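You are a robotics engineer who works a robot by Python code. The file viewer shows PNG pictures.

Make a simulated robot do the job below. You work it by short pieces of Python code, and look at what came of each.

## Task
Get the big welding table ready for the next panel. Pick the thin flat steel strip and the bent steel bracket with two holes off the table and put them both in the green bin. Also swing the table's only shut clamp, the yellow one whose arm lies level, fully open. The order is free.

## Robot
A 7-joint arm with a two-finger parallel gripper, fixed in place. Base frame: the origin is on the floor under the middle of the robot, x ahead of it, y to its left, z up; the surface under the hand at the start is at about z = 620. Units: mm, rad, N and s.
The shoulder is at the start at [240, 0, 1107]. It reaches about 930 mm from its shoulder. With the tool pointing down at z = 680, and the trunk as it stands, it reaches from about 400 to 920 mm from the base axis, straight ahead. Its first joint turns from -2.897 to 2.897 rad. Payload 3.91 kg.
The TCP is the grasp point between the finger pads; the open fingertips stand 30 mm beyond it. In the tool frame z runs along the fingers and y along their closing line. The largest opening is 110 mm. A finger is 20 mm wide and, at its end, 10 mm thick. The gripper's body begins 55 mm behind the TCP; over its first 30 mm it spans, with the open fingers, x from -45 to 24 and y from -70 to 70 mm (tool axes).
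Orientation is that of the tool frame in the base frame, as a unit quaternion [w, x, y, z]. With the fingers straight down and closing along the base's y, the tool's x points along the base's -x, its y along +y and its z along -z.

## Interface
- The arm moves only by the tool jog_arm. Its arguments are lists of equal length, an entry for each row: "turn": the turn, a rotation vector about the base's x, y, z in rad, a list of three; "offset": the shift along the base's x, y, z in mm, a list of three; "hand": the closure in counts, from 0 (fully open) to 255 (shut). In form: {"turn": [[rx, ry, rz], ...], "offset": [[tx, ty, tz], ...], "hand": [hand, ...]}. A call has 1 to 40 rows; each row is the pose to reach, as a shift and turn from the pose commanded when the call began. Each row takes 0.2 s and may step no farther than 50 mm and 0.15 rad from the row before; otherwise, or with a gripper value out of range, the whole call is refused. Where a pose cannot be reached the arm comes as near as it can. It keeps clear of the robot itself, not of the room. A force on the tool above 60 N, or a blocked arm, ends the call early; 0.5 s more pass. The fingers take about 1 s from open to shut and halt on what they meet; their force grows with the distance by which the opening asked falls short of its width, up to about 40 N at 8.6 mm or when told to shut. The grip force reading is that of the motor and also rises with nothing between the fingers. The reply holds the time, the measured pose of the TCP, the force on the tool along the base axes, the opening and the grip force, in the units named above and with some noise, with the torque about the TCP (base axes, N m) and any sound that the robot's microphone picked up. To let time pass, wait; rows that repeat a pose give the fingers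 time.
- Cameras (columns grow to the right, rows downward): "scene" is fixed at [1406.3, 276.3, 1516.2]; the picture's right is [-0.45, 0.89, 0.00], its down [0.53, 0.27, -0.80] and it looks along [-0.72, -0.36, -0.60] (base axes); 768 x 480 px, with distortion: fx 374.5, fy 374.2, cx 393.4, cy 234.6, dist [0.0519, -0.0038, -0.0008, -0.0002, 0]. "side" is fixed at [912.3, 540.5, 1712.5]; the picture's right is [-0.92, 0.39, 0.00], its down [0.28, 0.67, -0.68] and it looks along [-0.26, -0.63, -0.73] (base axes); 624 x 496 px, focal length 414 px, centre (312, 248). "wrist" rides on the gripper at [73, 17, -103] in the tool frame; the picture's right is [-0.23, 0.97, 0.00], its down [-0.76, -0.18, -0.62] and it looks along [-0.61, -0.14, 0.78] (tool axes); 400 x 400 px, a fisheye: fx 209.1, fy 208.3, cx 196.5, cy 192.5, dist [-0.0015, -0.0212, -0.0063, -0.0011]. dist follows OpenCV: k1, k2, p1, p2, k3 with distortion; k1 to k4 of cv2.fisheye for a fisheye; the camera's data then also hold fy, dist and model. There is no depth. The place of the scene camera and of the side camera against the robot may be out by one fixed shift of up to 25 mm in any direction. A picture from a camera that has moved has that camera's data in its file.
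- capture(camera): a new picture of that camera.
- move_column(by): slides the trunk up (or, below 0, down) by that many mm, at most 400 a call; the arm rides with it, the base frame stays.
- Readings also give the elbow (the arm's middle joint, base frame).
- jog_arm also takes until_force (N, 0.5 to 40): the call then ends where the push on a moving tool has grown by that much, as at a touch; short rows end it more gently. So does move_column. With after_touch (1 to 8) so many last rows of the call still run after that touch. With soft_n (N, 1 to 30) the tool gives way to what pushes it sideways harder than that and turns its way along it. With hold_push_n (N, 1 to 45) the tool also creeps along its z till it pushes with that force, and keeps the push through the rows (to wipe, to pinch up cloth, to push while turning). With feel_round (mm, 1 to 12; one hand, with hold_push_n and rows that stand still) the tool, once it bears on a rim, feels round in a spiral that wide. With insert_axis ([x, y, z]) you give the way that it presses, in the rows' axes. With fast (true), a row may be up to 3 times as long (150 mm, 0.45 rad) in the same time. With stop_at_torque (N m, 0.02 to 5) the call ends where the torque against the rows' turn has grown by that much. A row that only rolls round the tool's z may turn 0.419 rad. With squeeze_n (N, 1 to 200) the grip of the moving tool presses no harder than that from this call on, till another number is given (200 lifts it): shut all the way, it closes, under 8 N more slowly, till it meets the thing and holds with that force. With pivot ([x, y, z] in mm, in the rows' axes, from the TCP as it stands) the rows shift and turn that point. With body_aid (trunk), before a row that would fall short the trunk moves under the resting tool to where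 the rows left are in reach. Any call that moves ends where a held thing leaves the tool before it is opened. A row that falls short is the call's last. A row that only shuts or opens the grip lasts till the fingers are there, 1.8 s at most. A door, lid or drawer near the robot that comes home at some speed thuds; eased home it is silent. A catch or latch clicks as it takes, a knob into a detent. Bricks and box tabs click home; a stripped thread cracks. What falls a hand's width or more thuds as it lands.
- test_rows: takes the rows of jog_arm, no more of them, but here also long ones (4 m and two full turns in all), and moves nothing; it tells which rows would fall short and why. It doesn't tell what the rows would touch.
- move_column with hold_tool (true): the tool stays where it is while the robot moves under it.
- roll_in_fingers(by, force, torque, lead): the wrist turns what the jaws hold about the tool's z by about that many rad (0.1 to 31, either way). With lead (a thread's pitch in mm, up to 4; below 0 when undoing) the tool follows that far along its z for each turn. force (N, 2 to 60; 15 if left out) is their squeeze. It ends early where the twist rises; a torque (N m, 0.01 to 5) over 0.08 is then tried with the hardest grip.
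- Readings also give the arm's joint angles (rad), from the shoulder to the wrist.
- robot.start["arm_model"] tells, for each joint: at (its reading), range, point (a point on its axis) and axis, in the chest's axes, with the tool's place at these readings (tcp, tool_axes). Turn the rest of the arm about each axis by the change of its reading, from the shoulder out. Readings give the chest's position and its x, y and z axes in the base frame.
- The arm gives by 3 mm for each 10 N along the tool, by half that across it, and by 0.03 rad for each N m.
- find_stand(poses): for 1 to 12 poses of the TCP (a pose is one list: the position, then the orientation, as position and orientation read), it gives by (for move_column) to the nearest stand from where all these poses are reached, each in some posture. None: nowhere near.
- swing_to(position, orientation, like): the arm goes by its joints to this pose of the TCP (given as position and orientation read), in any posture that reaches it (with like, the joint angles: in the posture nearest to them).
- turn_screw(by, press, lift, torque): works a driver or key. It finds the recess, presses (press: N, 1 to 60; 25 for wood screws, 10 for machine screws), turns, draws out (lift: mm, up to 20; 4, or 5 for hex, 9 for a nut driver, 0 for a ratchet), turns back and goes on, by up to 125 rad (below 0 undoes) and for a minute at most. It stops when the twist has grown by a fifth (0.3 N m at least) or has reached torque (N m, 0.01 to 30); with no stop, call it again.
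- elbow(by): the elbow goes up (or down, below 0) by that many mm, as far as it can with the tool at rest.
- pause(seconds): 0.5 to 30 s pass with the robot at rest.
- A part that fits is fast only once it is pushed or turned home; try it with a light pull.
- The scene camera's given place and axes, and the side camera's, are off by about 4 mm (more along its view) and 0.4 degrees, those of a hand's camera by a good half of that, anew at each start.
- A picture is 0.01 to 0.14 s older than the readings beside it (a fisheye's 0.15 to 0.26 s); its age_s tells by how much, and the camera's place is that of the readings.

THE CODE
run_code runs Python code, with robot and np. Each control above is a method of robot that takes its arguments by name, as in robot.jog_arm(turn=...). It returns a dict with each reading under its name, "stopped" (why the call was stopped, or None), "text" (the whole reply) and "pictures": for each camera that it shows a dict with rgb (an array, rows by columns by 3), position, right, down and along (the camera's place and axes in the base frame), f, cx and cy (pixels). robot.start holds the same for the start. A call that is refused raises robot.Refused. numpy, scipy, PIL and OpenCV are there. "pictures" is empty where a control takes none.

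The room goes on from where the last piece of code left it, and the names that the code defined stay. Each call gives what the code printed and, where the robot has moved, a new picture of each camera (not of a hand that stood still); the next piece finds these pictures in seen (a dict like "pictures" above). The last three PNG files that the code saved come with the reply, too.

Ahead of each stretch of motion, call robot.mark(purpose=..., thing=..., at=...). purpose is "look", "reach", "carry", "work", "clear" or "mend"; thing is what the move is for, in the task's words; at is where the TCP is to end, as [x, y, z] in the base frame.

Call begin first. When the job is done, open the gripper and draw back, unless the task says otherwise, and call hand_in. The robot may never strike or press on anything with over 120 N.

Request:
begin()

```text
The code runs in /workdir/runs/start0.
t: 0.0
position: [473.3, -89.0, 1271.6]
orientation: [0.0, 0.0, 1.0, 0.0]
wrist_force: [-0.4, -0.7, 0.4]
torque: [-0.01, 0.03, -0.02]
gripper_width: 109.9
grip_force: 0.1
joint angles: [-0.894, 2.056, 0.684, 2.007, 0.665, 2.011, 1.578]
elbow: [449.4, 226.2, 1300.1]
trunk travel left (down, up): [-622.0, 61.0]
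chest position: [140.2, 0.8, 1106.2]
chest axes: [[1.0, 0.0004, 0.0], [-0.0004, 1.0, 0.0], [0.0, 0.0, 1.0]]
at 0 s; pictures: scene, wrist, side
```

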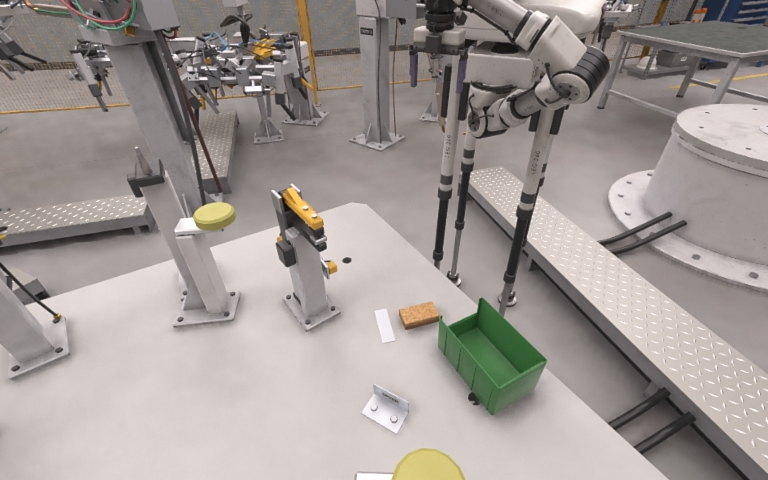

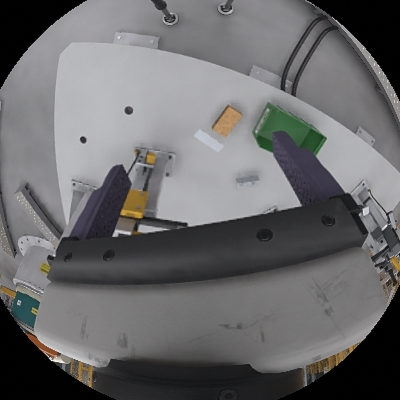

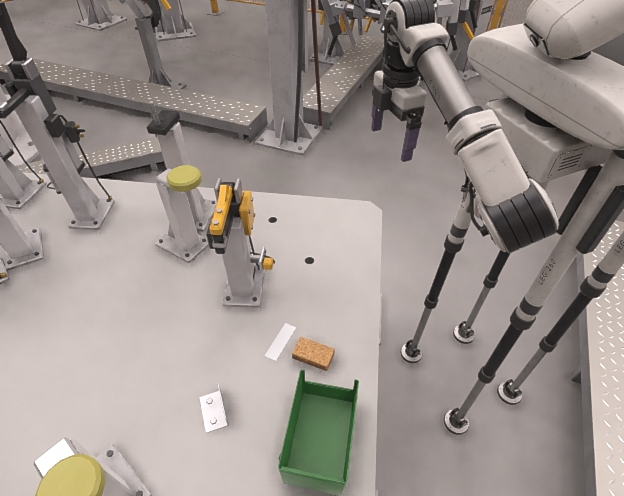

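```python
import cv2, json
from PIL import Image
S=robot.start
for k,v in S.items():
    if k not in('pictures',): print(k, v)
for c,p in S['pictures'].items():
    print(c,{k:(v if k!='rgb' else v.shape) for k,v in p.items()})
def crop(p,box,sc,name):
    im=Image.fromarray(p['rgb'] if isinstance(p,dict) else p).crop(box)
    im=im.resize((int(im.width*sc),int(im.height*sc)),Image.BICUBIC); im.save(name)
P=S['pictures']
crop(P['scene'],(250,170,370,340),6,'a.png')
crop(P['side'],(180,165,300,315),6,'b.png')
crop(P['wrist'],(100,130,200,250),7,'c.png')
```

```text
stopped None
text t: 0.0
position: [473.3, -89.0, 1271.6]
orientation: [0.0, 0.0, 1.0, 0.0]
wrist_force: [-0.4, -0.7, 0.4]
torque: [-0.01, 0.03, -0.02]
gripper_width: 109.9
grip_force: 0.1
joint angles: [-0.894, 2.056, 0.684, 2.007, 0.665, 2.011, 1.578]
elbow: [449.4, 226.2, 1300.1]
trunk travel left (down, up): [-622.0, 61.0]
chest position: [140.2, 0.8, 1106.2]
chest axes: [[1.0, 0.0004, 0.0], [-0.0004, 1.0, 0.0], [0.0, 0.0, 1.0]]
t 0.0
position [473.3, -89.0, 1271.6]
orientation [0.0, 0.0, 1.0, 0.0]
wrist_force [-0.4, -0.7, 0.4]
torque [-0.01, 0.03, -0.02]
gripper_width 109.9
grip_force 0.1
joint angles [-0.894, 2.056, 0.684, 2.007, 0.665, 2.011, 1.578]
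elbow [449.4, 226.2, 1300.1]
trunk travel left (down, up) [-622.0, 61.0]
chest position [140.2, 0.8, 1106.2]
chest axes [[1.0, 0.0004, 0.0], [-0.0004, 1.0, 0.0], [0.0, 0.0, 1.0]]
arm_model {'at': [-0.89413, 2.0553, 0.6833, 2.00678, 0.66514, 2.00992, 1.57848], 'range': [[-2.86234, 2.86234], [-1.15192, 2.16421], [-2.56563, 2.56563], [0.03491, 2.56563], [-2.86234, 2.86234], [-2.00713, 2.00713], [-3.00197, 3.00197]], 'point': [[100.0, 0.0, 100.0], [100.0, 0.0, 0.0], [159.8, 74.5, 50.3], [308.9, 224.5, 191.9], [331.4, 132.2, 266.0], [333.2, -89.3, 370.1], [333.1, -89.3, 300.1]], 'axis': [[0.0, 0.0, -1.0], [0.7797, -0.6261, 0.0], [0.5541, 0.69, 0.4657], [0.7888, -0.2563, -0.5587], [0.0073, -0.905, 0.4254], [1.0, 0.0079, -0.0002], [-0.0002, -0.0002, -1.0]], 'slides': [False, False, False, False, False, False, False], 'tcp': [333.1, -89.3, 165.1], 'tool_axes': [[-1.0, -0.0003, 0.0002], [-0.0003, 1.0, -0.0002], [-0.0002, -0.0002, -1.0]]}
scene {'position': array([1406.3,  276.3, 1516.2]), 'right': array([-0.4518,  0.8921,  0.    ]), 'down': array([ 0.5316,  0.2692, -0.8031]), 'along': array([-0.7165, -0.3628, -0.5959]), 'f': 374.5, 'cx': 393.4, 'cy': 234.6, 'fy': 374.2, 'dist': array([ 0.0519, -0.0038, -0.0008, -0.0002,  0.    ]), 'model': 'radial', 'age_s': 0.087, 'rgb': (480, 768, 3)}
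wrist {'position': array([ 397.6,  -73. , 1374.8]), 'right': array([ 0.2268,  0.9739, -0.    ]), 'down': array([ 0.7621, -0.1775,  0.6227]), 'along': array([ 0.6064, -0.1413, -0.7825]), 'f': 209.1, 'cx': 196.5, 'cy': 192.5, 'fy': 208.3, 'dist': array([-0.0015, -0.0212, -0.0063, -0.0011]), 'model': 'fisheye', 'age_s': 0.255, 'rgb': (400, 400, 3)}
side {'position': array([ 912.3,  540.5, 1712.5]), 'right': array([-0.9229,  0.3851,  0.    ]), 'down': array([ 0.281 ,  0.6732, -0.684 ]), 'along': array([-0.2634, -0.6312, -0.7295]), 'f': 413.9, 'cx': 312.0, 'cy': 248.0, 'age_s': 0.089, 'rgb': (496, 624, 3)}
at 0 s; pictures: a.png, b.png, c.png
```

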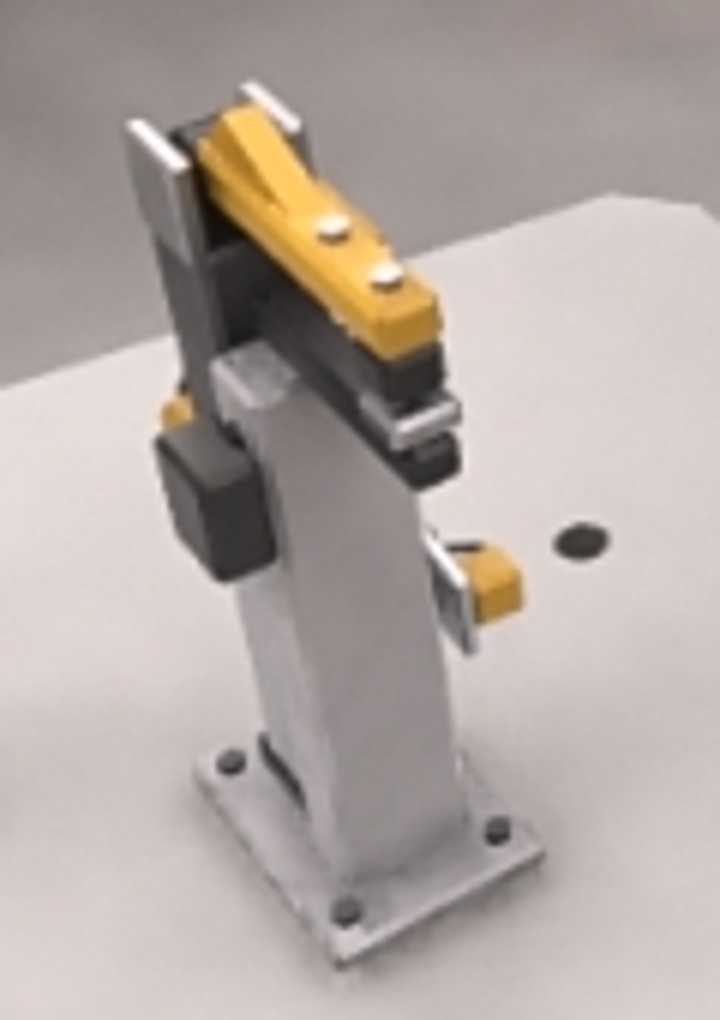

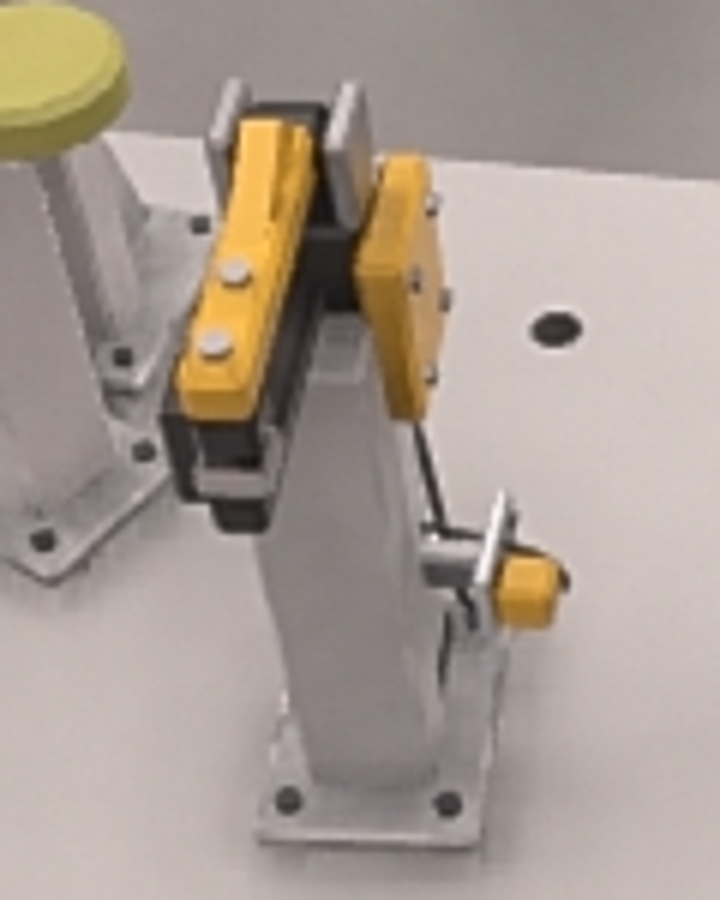

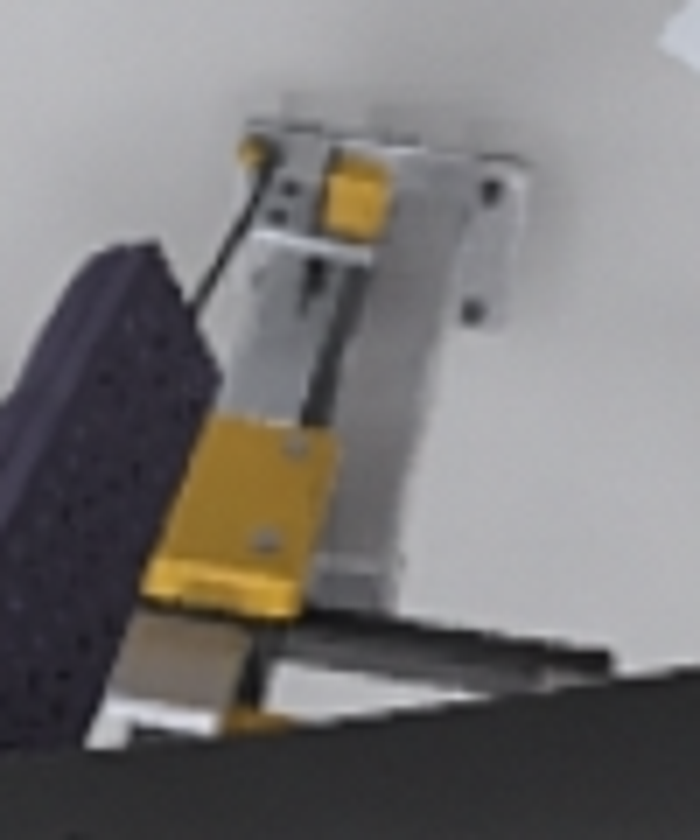

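```python
def ray(p,u,v):
    K=np.array([[p['f'],0,p['cx']],[0,p.get('fy',p['f']),p['cy']],[0,0,1.]])
    pt=np.array([[[u,v]]],float)
    m=p.get('model')
    if m=='fisheye': x,y=cv2.fisheye.undistortPoints(pt,K,np.array(p['dist'],float))[0,0]
    elif m=='radial': x,y=cv2.undistortPoints(pt,K,np.array(p['dist'],float))[0,0]
    else: x,y=(u-p['cx'])/p['f'],(v-p['cy'])/p['f']
    d=x*np.array(p['right'])+y*np.array(p['down'])+np.array(p['along'])
    return np.array(p['position'],float),d/np.linalg.norm(d)
def proj(p,X):
    X=np.atleast_2d(np.array(X,float))-p['position']
    c=np.stack([X@p['right'],X@p['down'],X@p['along']],1)
    K=np.array([[p['f'],0,p['cx']],[0,p.get('fy',p['f']),p['cy']],[0,0,1.]])
    m=p.get('model')
    if m=='fisheye': return cv2.fisheye.projectPoints(c[None],np.zeros(3),np.zeros(3),K,np.array(p['dist'],float))[0][0]
    d=np.array(p['dist'],float) if m=='radial' else np.zeros(5)
    return cv2.projectPoints(c,np.zeros(3),np.zeros(3),K,d)[0][:,0]
def tri(*obs):
    A=np.zeros((3,3));b=np.zeros(3);R=[]
    for p,u,v in obs:
        o,d=ray(p,u,v);M=np.eye(3)-np.outer(d,d);A+=M;b+=M@o;R.append((o,M))
    X=np.linalg.solve(A,b)
    return X.round(1),[round(float(np.linalg.norm(M@(X-o))),1) for o,M in R]
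def onz(p,u,v,z):
    o,d=ray(p,u,v);return (o+d*(z-o[2])/d[2]).round(1)
def avg(cam,n=8):
    ims=[];p=None
    for i in range(n):
        r=robot.capture(camera=cam);p=r['pictures'][cam];ims.append(p['rgb'].astype(float))
    p=dict(p);p['rgb']=np.mean(ims,0).round().astype(np.uint8);return p
sc=avg('scene');sd=avg('side');w0=avg('wrist')
def cropg(p,box,sc_,name,step=10):
    from PIL import ImageDraw
    im=Image.fromarray(p['rgb']).crop(box)
    im=im.resize((int(im.width*sc_),int(im.height*sc_)),Image.BICUBIC)
    d=ImageDraw.Draw(im)
    for x in range(-(-box[0]//step)*step,box[2],step):
        X=(x-box[0]+.5)*sc_; d.line([(X,0),(X,8)],fill=(255,0,0)); d.text((X+2,8),str(x),fill=(255,0,0))
    for y in range(-(-box[1]//step)*step,box[3],step):
        Y=(y-box[1]+.5)*sc_; d.line([(0,Y),(8,Y)],fill=(255,0,0)); d.text((10,Y-4),str(y),fill=(255,0,0))
    im.save(name)
cropg(sc,(350,290,470,440),7,'a.png')
cropg(sd,(190,310,340,440),7,'b.png')
cropg(w0,(180,90,300,200),8,'c.png')
```

```text
at 0 s; pictures: a.png, b.png, c.png
```

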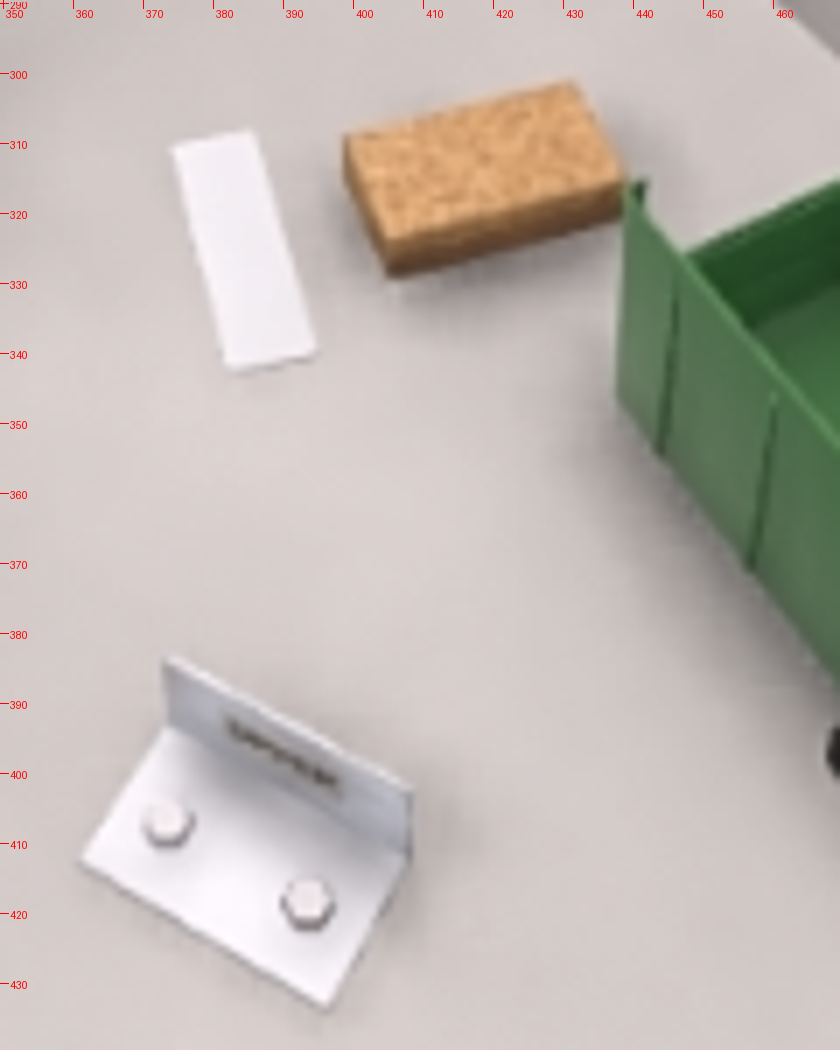

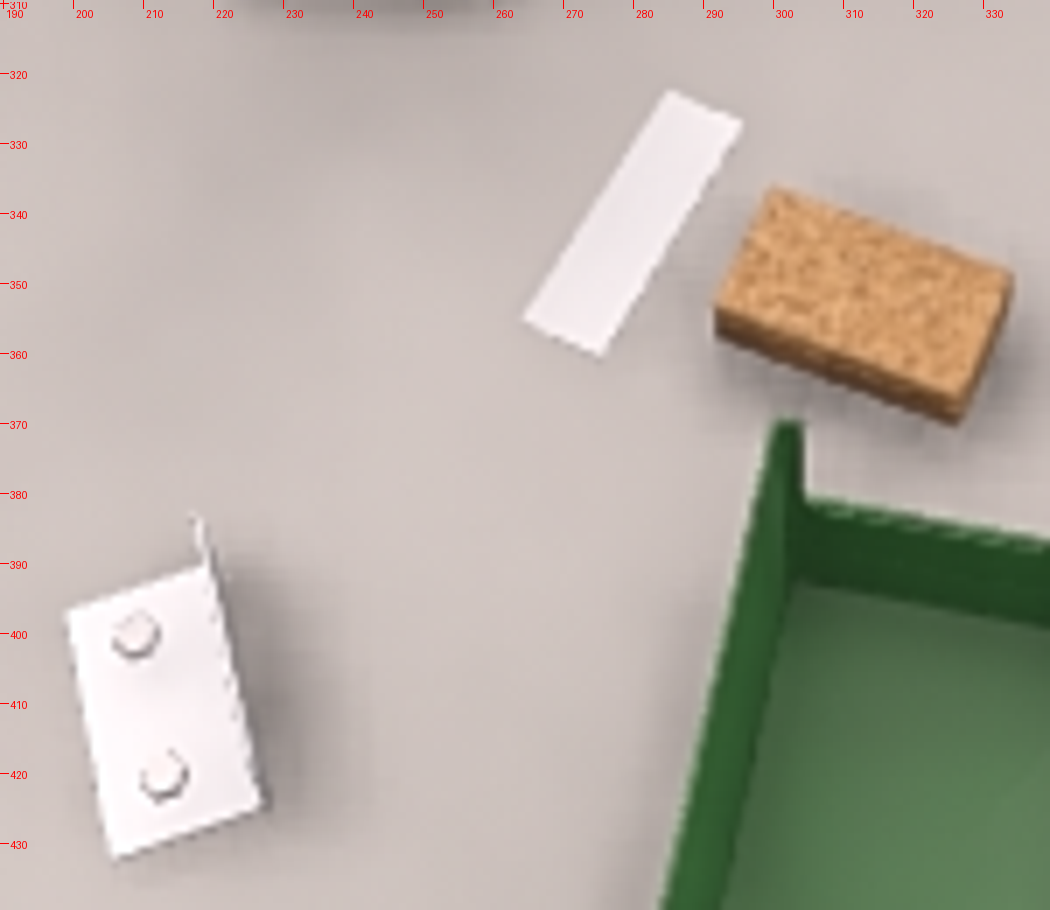

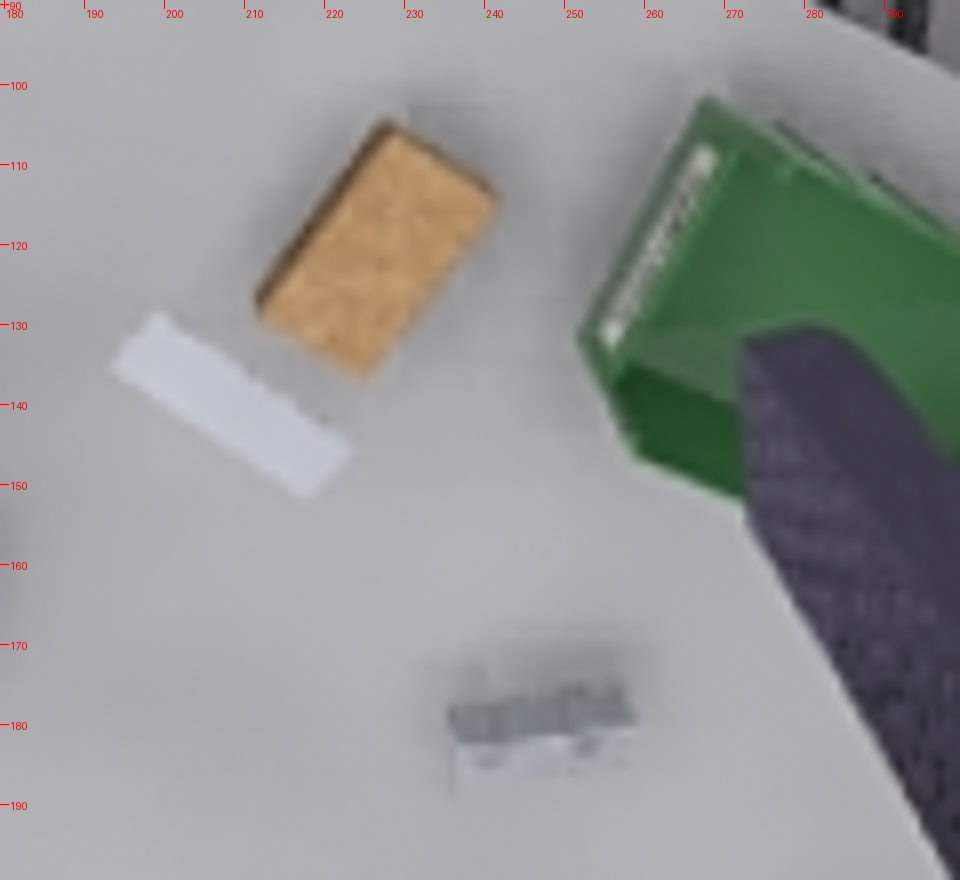

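```python
cropg(sc,(340,370,500,480),7,'a.png')
cropg(sd,(20,420,160,496),8,'b.png')
cropg(w0,(220,160,400,290),6,'c.png')
```

```text
at 0 s; pictures: a.png, b.png, c.png
```

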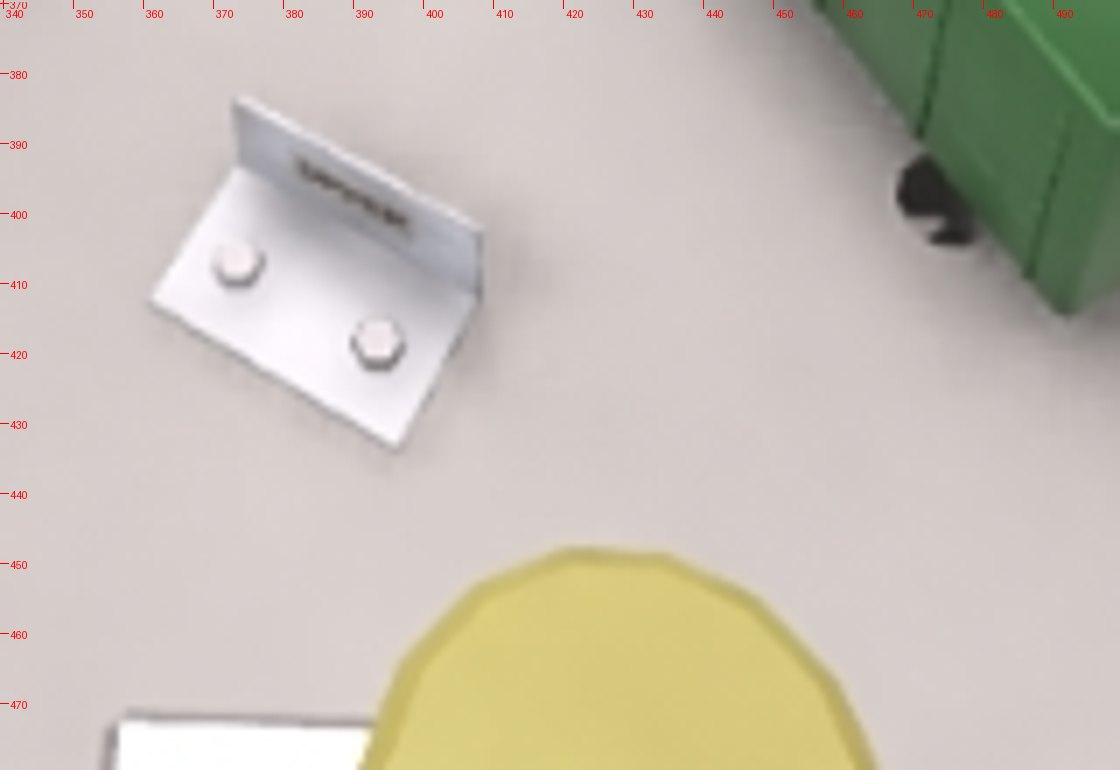

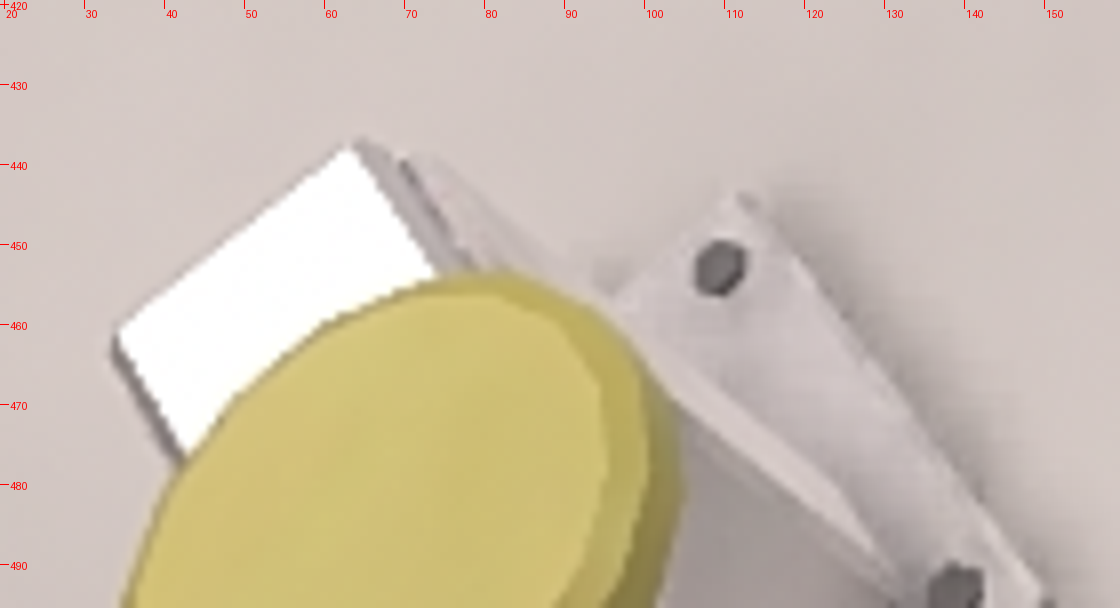

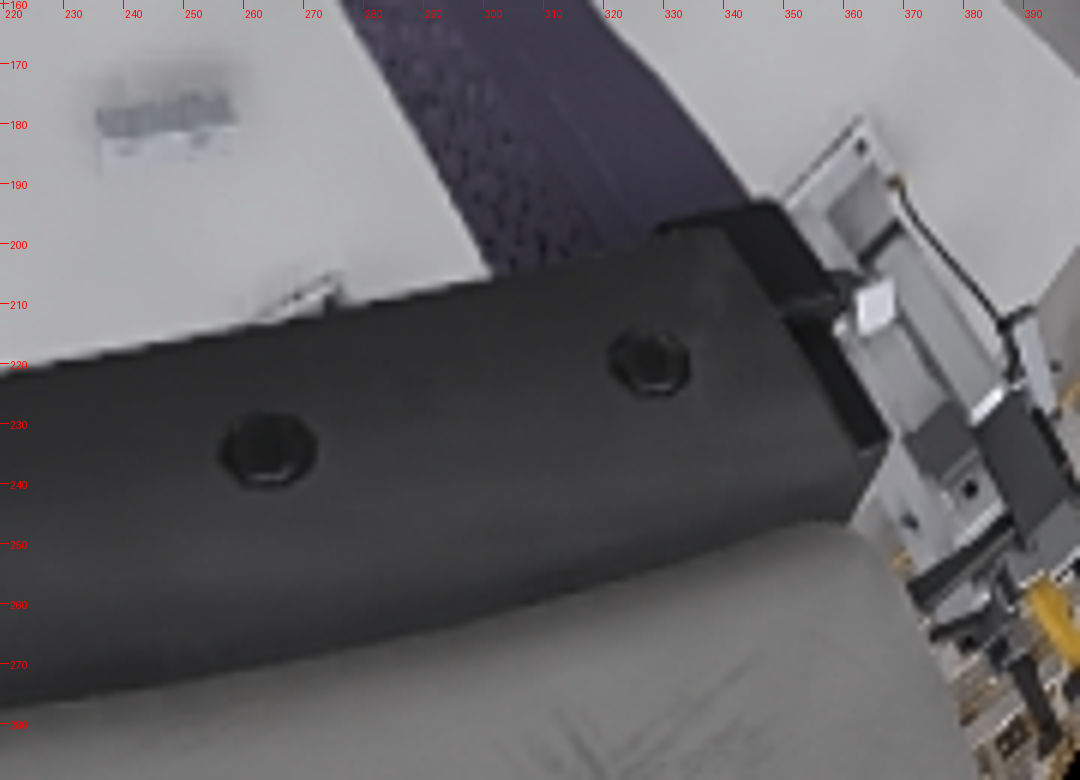

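```python
cropg(sc,(0,0,768,480),2,'a.png',50)
cropg(sd,(0,0,624,496),2.3,'b.png',50)
cropg(w0,(0,0,400,400),3,'c.png',50)
```

```text
at 0 s; pictures: a.png, b.png, c.png
```

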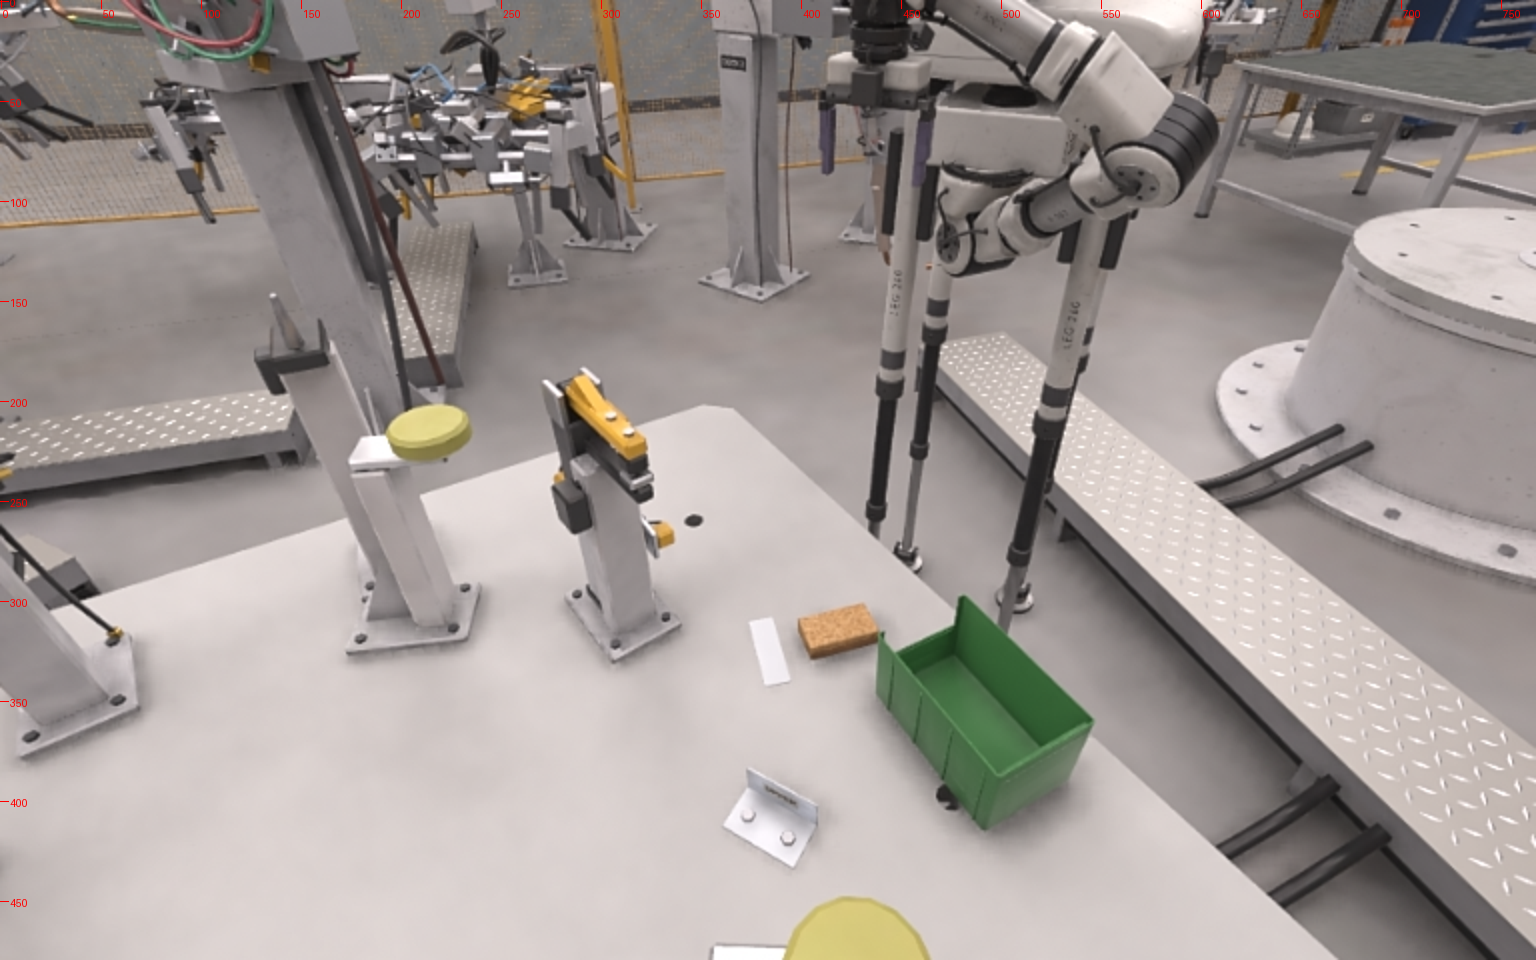

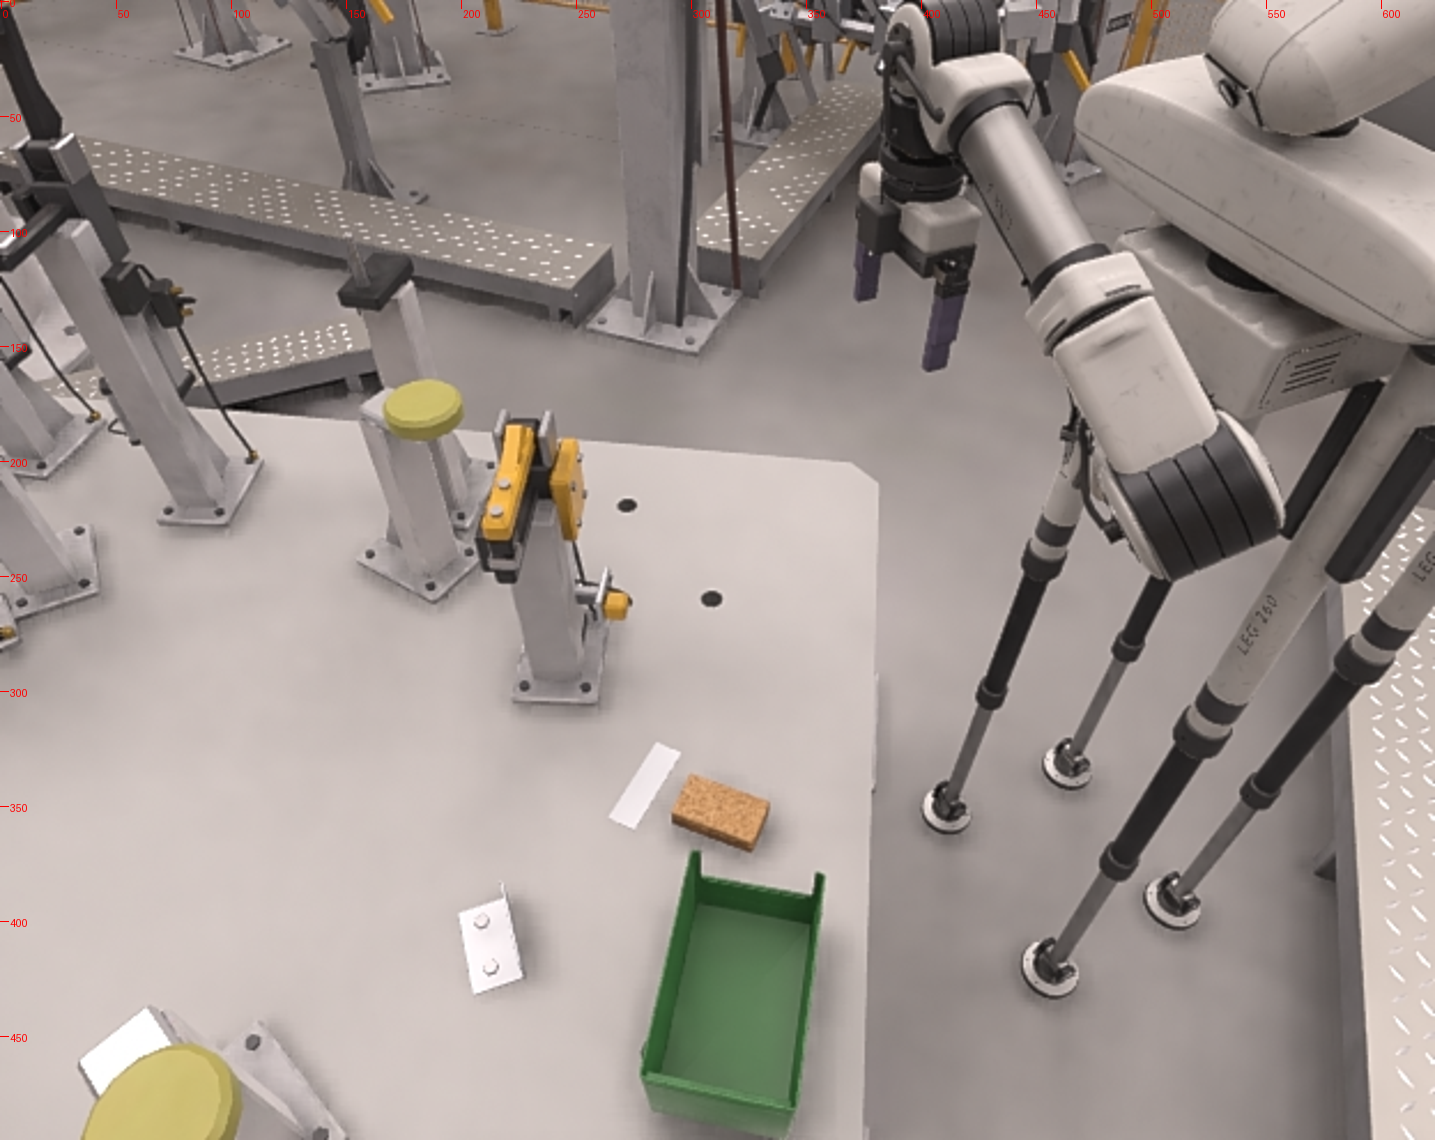

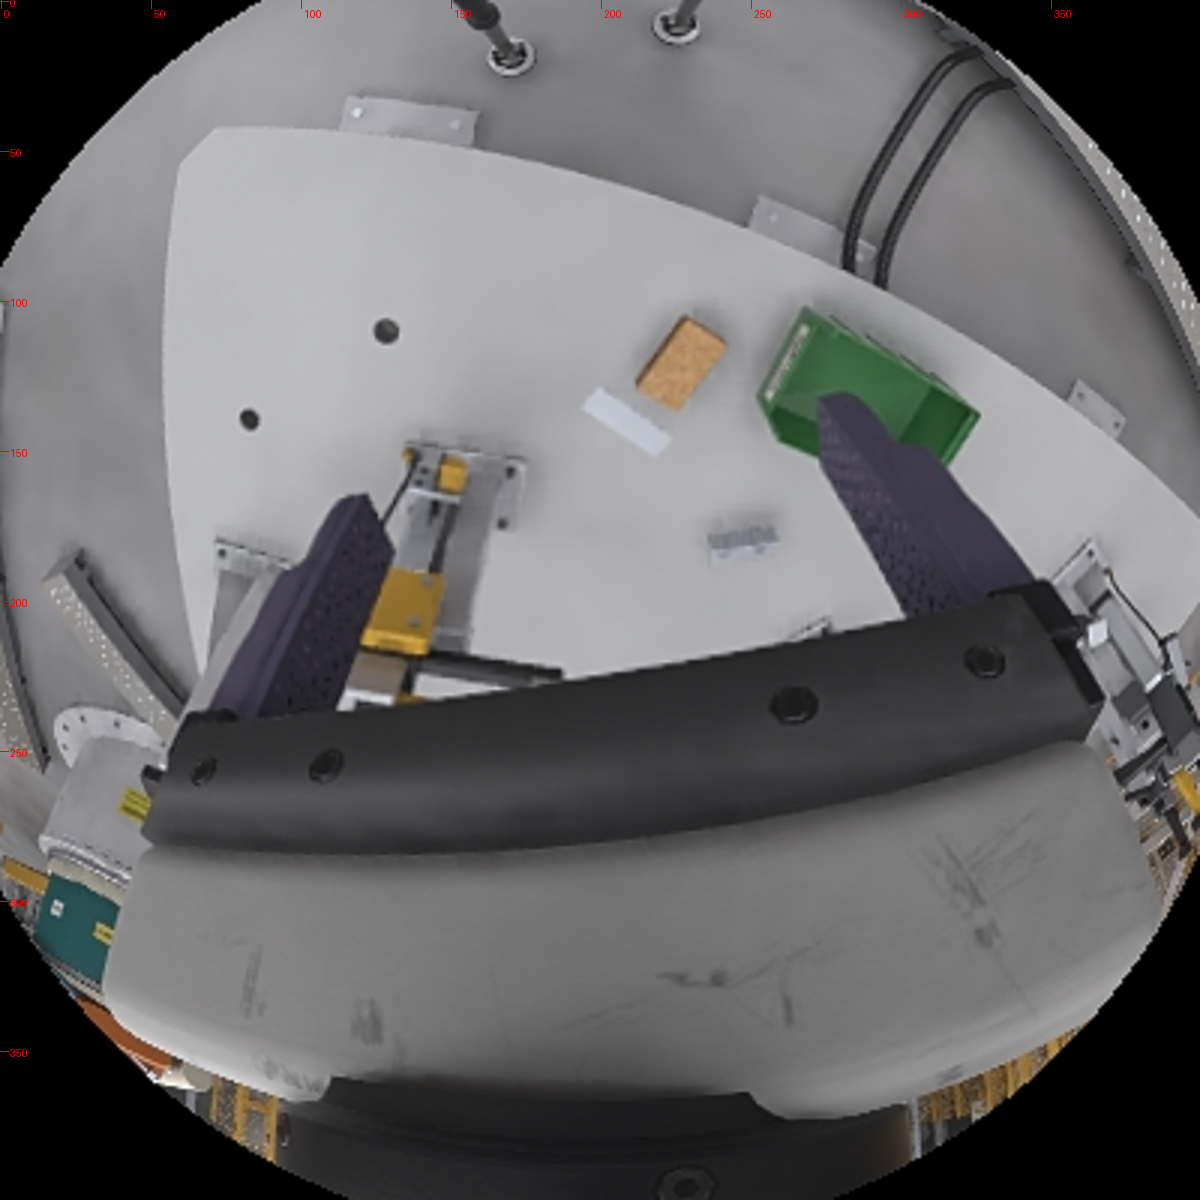

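```python
def A(x,y,box,s): return (box[0]+x/s-.5, box[1]+y/s-.5)
bs=(350,290);bd=(190,310);bw=(180,90)
pts={
'strip1':(A(171,148,bs,7),A(668,89,bd,7),A(108,366,bw,8)),
'strip2':(A(253,129,bs,7),A(745,121,bd,7),A(158,308,bw,8)),
'strip3':(A(319,352,bs,7),A(602,358,bd,7),A(355,450,bw,8)),
'strip4':(A(228,372,bs,7),A(521,320,bd,7),A(308,502,bw,8)),
'cork1':(A(343,135,bs,7),A(772,184,bd,7),A(259,315,bw,8)),
'cork2':(A(573,79,bs,7),A(1015,271,bd,7),A(394,124,bw,8)),
'cork3':(A(628,180,bs,7),A(962,397,bd,7),A(502,200,bw,8)),
'cork4':(A(390,243,bs,7),A(714,303,bd,7),A(367,383,bw,8)),
'br_top1':(A(165,656,bs,7),A(196,514,bd,7),A(450,745,bw,8)),
'br_top2':(A(413,791,bs,7),A(250,770,bd,7),A(637,722,bw,8)),
'br_c1':(A(79,859,bs,7),A(64,611,bd,7),A(455,792,bw,8)),
'br_c2':(A(328,1008,bs,7),A(113,859,bd,7),None),
'br_h1':(A(168,822,bs,7),A(136,633,bd,7),None),
'br_h2':(A(308,900,bs,7),A(163,773,bd,7),None),
'br_b2':(A(411,858,bs,7),A(265,806,bd,7),None),
'hole':((346.7,259.8),(309,259.9),(128.3,109.8)),
}
for k,(a,b,c) in pts.items():
    X,e=tri((sc,*a),(sd,*b))
    s=f'{k}: {X} {e}'
    if c: s+=f'  wrist on z: {onz(w0,*c,X[2])} on620 {onz(w0,*c,620)} 3: {tri((sc,*a),(sd,*b),(w0,*c))}'
    print(s)
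cropg(sc,(395,0,485,110),8,'a.png')
cropg(sd,(360,60,440,170),8,'b.png')
```

```text
strip1: [ 717.9 -141.6  624.8] [1.4, 1.4]  wrist on z: [ 700.9 -157.5  624.8] on620 [ 702.9 -158.   620. ] 3: (array([ 709.2, -154.3,  606.8]), [7.1, 5.0, 5.4])
strip2: [ 692.6 -113.1  625.9] [0.9, 0.9]  wrist on z: [ 676.4 -127.3  625.9] on620 [ 678.6 -127.8  620. ] 3: (array([ 683.9, -124.2,  609. ]), [6.2, 4.9, 4.6])
strip3: [786.9 -32.1 623.9] [0.3, 0.3]  wrist on z: [772.2 -48.7 623.9] on620 [774.2 -48.6 620. ] 3: (array([780.6, -42.3, 607.4]), [6.7, 4.3, 5.9])
strip4: [812.3 -61.3 623.5] [0.5, 0.5]  wrist on z: [796.5 -76.9 623.5] on620 [798.4 -76.9 620. ] 3: (array([806. , -71.7, 606.8]), [6.4, 4.5, 5.3])
cork1: [698.3 -65.2 651.1] [0.7, 0.7]  wrist on z: [680.5 -81.2 651.1] on620 [692.7 -81.6 620. ] 3: (array([688.9, -76.5, 632.9]), [6.8, 5.3, 5.1])
cork2: [621.5  11.2 650.9] [1.1, 1.1]  wrist on z: [601.9  -4.9 650.9] on620 [610.6  -1.9 620. ] 3: (array([609.7,   1.2, 631. ]), [7.0, 6.0, 4.6])
cork3: [664.2  53.8 649.9] [1.5, 1.5]  wrist on z: [646.6  37.7 649.9] on620 [656.8  42.3 620. ] 3: (array([654.5,  45.1, 631.6]), [7.1, 5.0, 4.7])
cork4: [740.1 -23.3 648.3] [1.7, 1.7]  wrist on z: [726.2 -38.1 648.3] on620 [739.  -36.7 620. ] 3: (array([733.4, -32.4, 633.4]), [6.7, 3.7, 5.0])
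br_top1: [955.3  -8.9 663.9] [0.6, 0.6]  wrist on z: [933.9 -27.2 663.9] on620 [967.1 -24.3 620. ] 3: (array([950.4, -20.2, 644. ]), [7.4, 5.6, 5.8])
br_top2: [960.4  91.1 662.6] [0.6, 0.6]  wrist on z: [942.1  75.3 662.6] on620 [974.7  84.2 620. ] 3: (array([956.5,  83.6, 645.9]), [5.8, 5.0, 4.7])
br_c1: [1013.4  -11.6  623.1] [0.4, 0.4]  wrist on z: [998.7 -25.5 623.1] on620 [1001.1  -25.3  620. ] 3: (array([1010.9,  -19.9,  608.3]), [5.5, 3.8, 4.6])
br_c2: [1017.1   86.3  619.4] [1.0, 1.0]
br_h1: [989.6  10.1 626.8] [1.0, 1.0]
br_h2: [992.3  66.4 627.9] [0.8, 0.8]
br_b2: [960.9  90.5 622.8] [0.9, 0.9]
hole: [ 553.1 -347.2  628.9] [1.0, 1.0]  wrist on z: [ 533.2 -365.4  628.9] on620 [ 534.9 -368.9  620. ] 3: (array([ 538.6, -366.7,  608.4]), [7.8, 6.9, 6.6])
at 0 s; pictures: a.png, b.png
```

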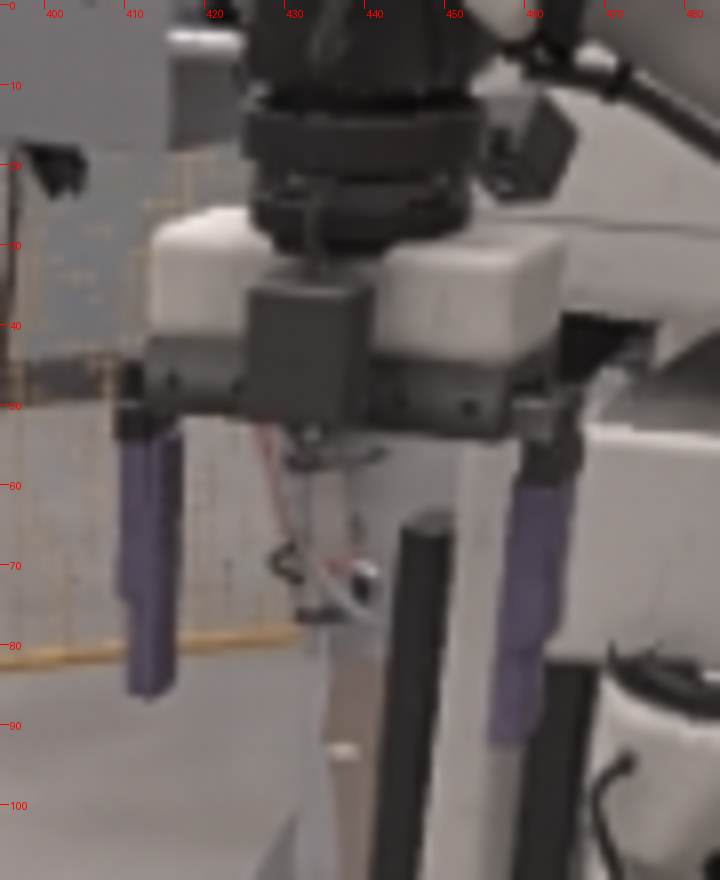

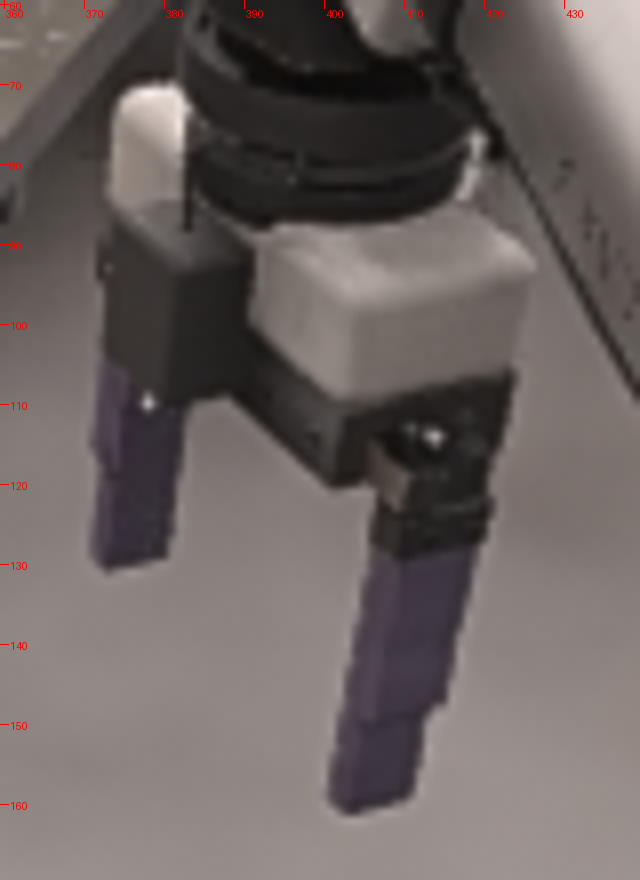

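```python
f1=tri((sc,*A(150,693,(395,0),8)),(sd,*A(130,560,(360,60),8)))
f2=tri((sc,*A(514,740,(395,0),8)),(sd,*A(370,800,(360,60),8)))
print(f1,f2, (f1[0]+f2[0])/2-np.array([473.3,-89,1241.6]))
cropg(sc,(262,175,342,275),11,'a.png')
cropg(sd,(198,172,278,272),11,'b.png')
cropg(sd,(265,360,375,496),7,'c.png')
```

```text
(array([ 484.7, -132.7, 1243.6]), [0.8, 0.8]) (array([ 485.7,  -10.5, 1245.3]), [0.0, 0.0]) [11.9  17.4   2.85]
at 0 s; pictures: a.png, b.png, c.png
```

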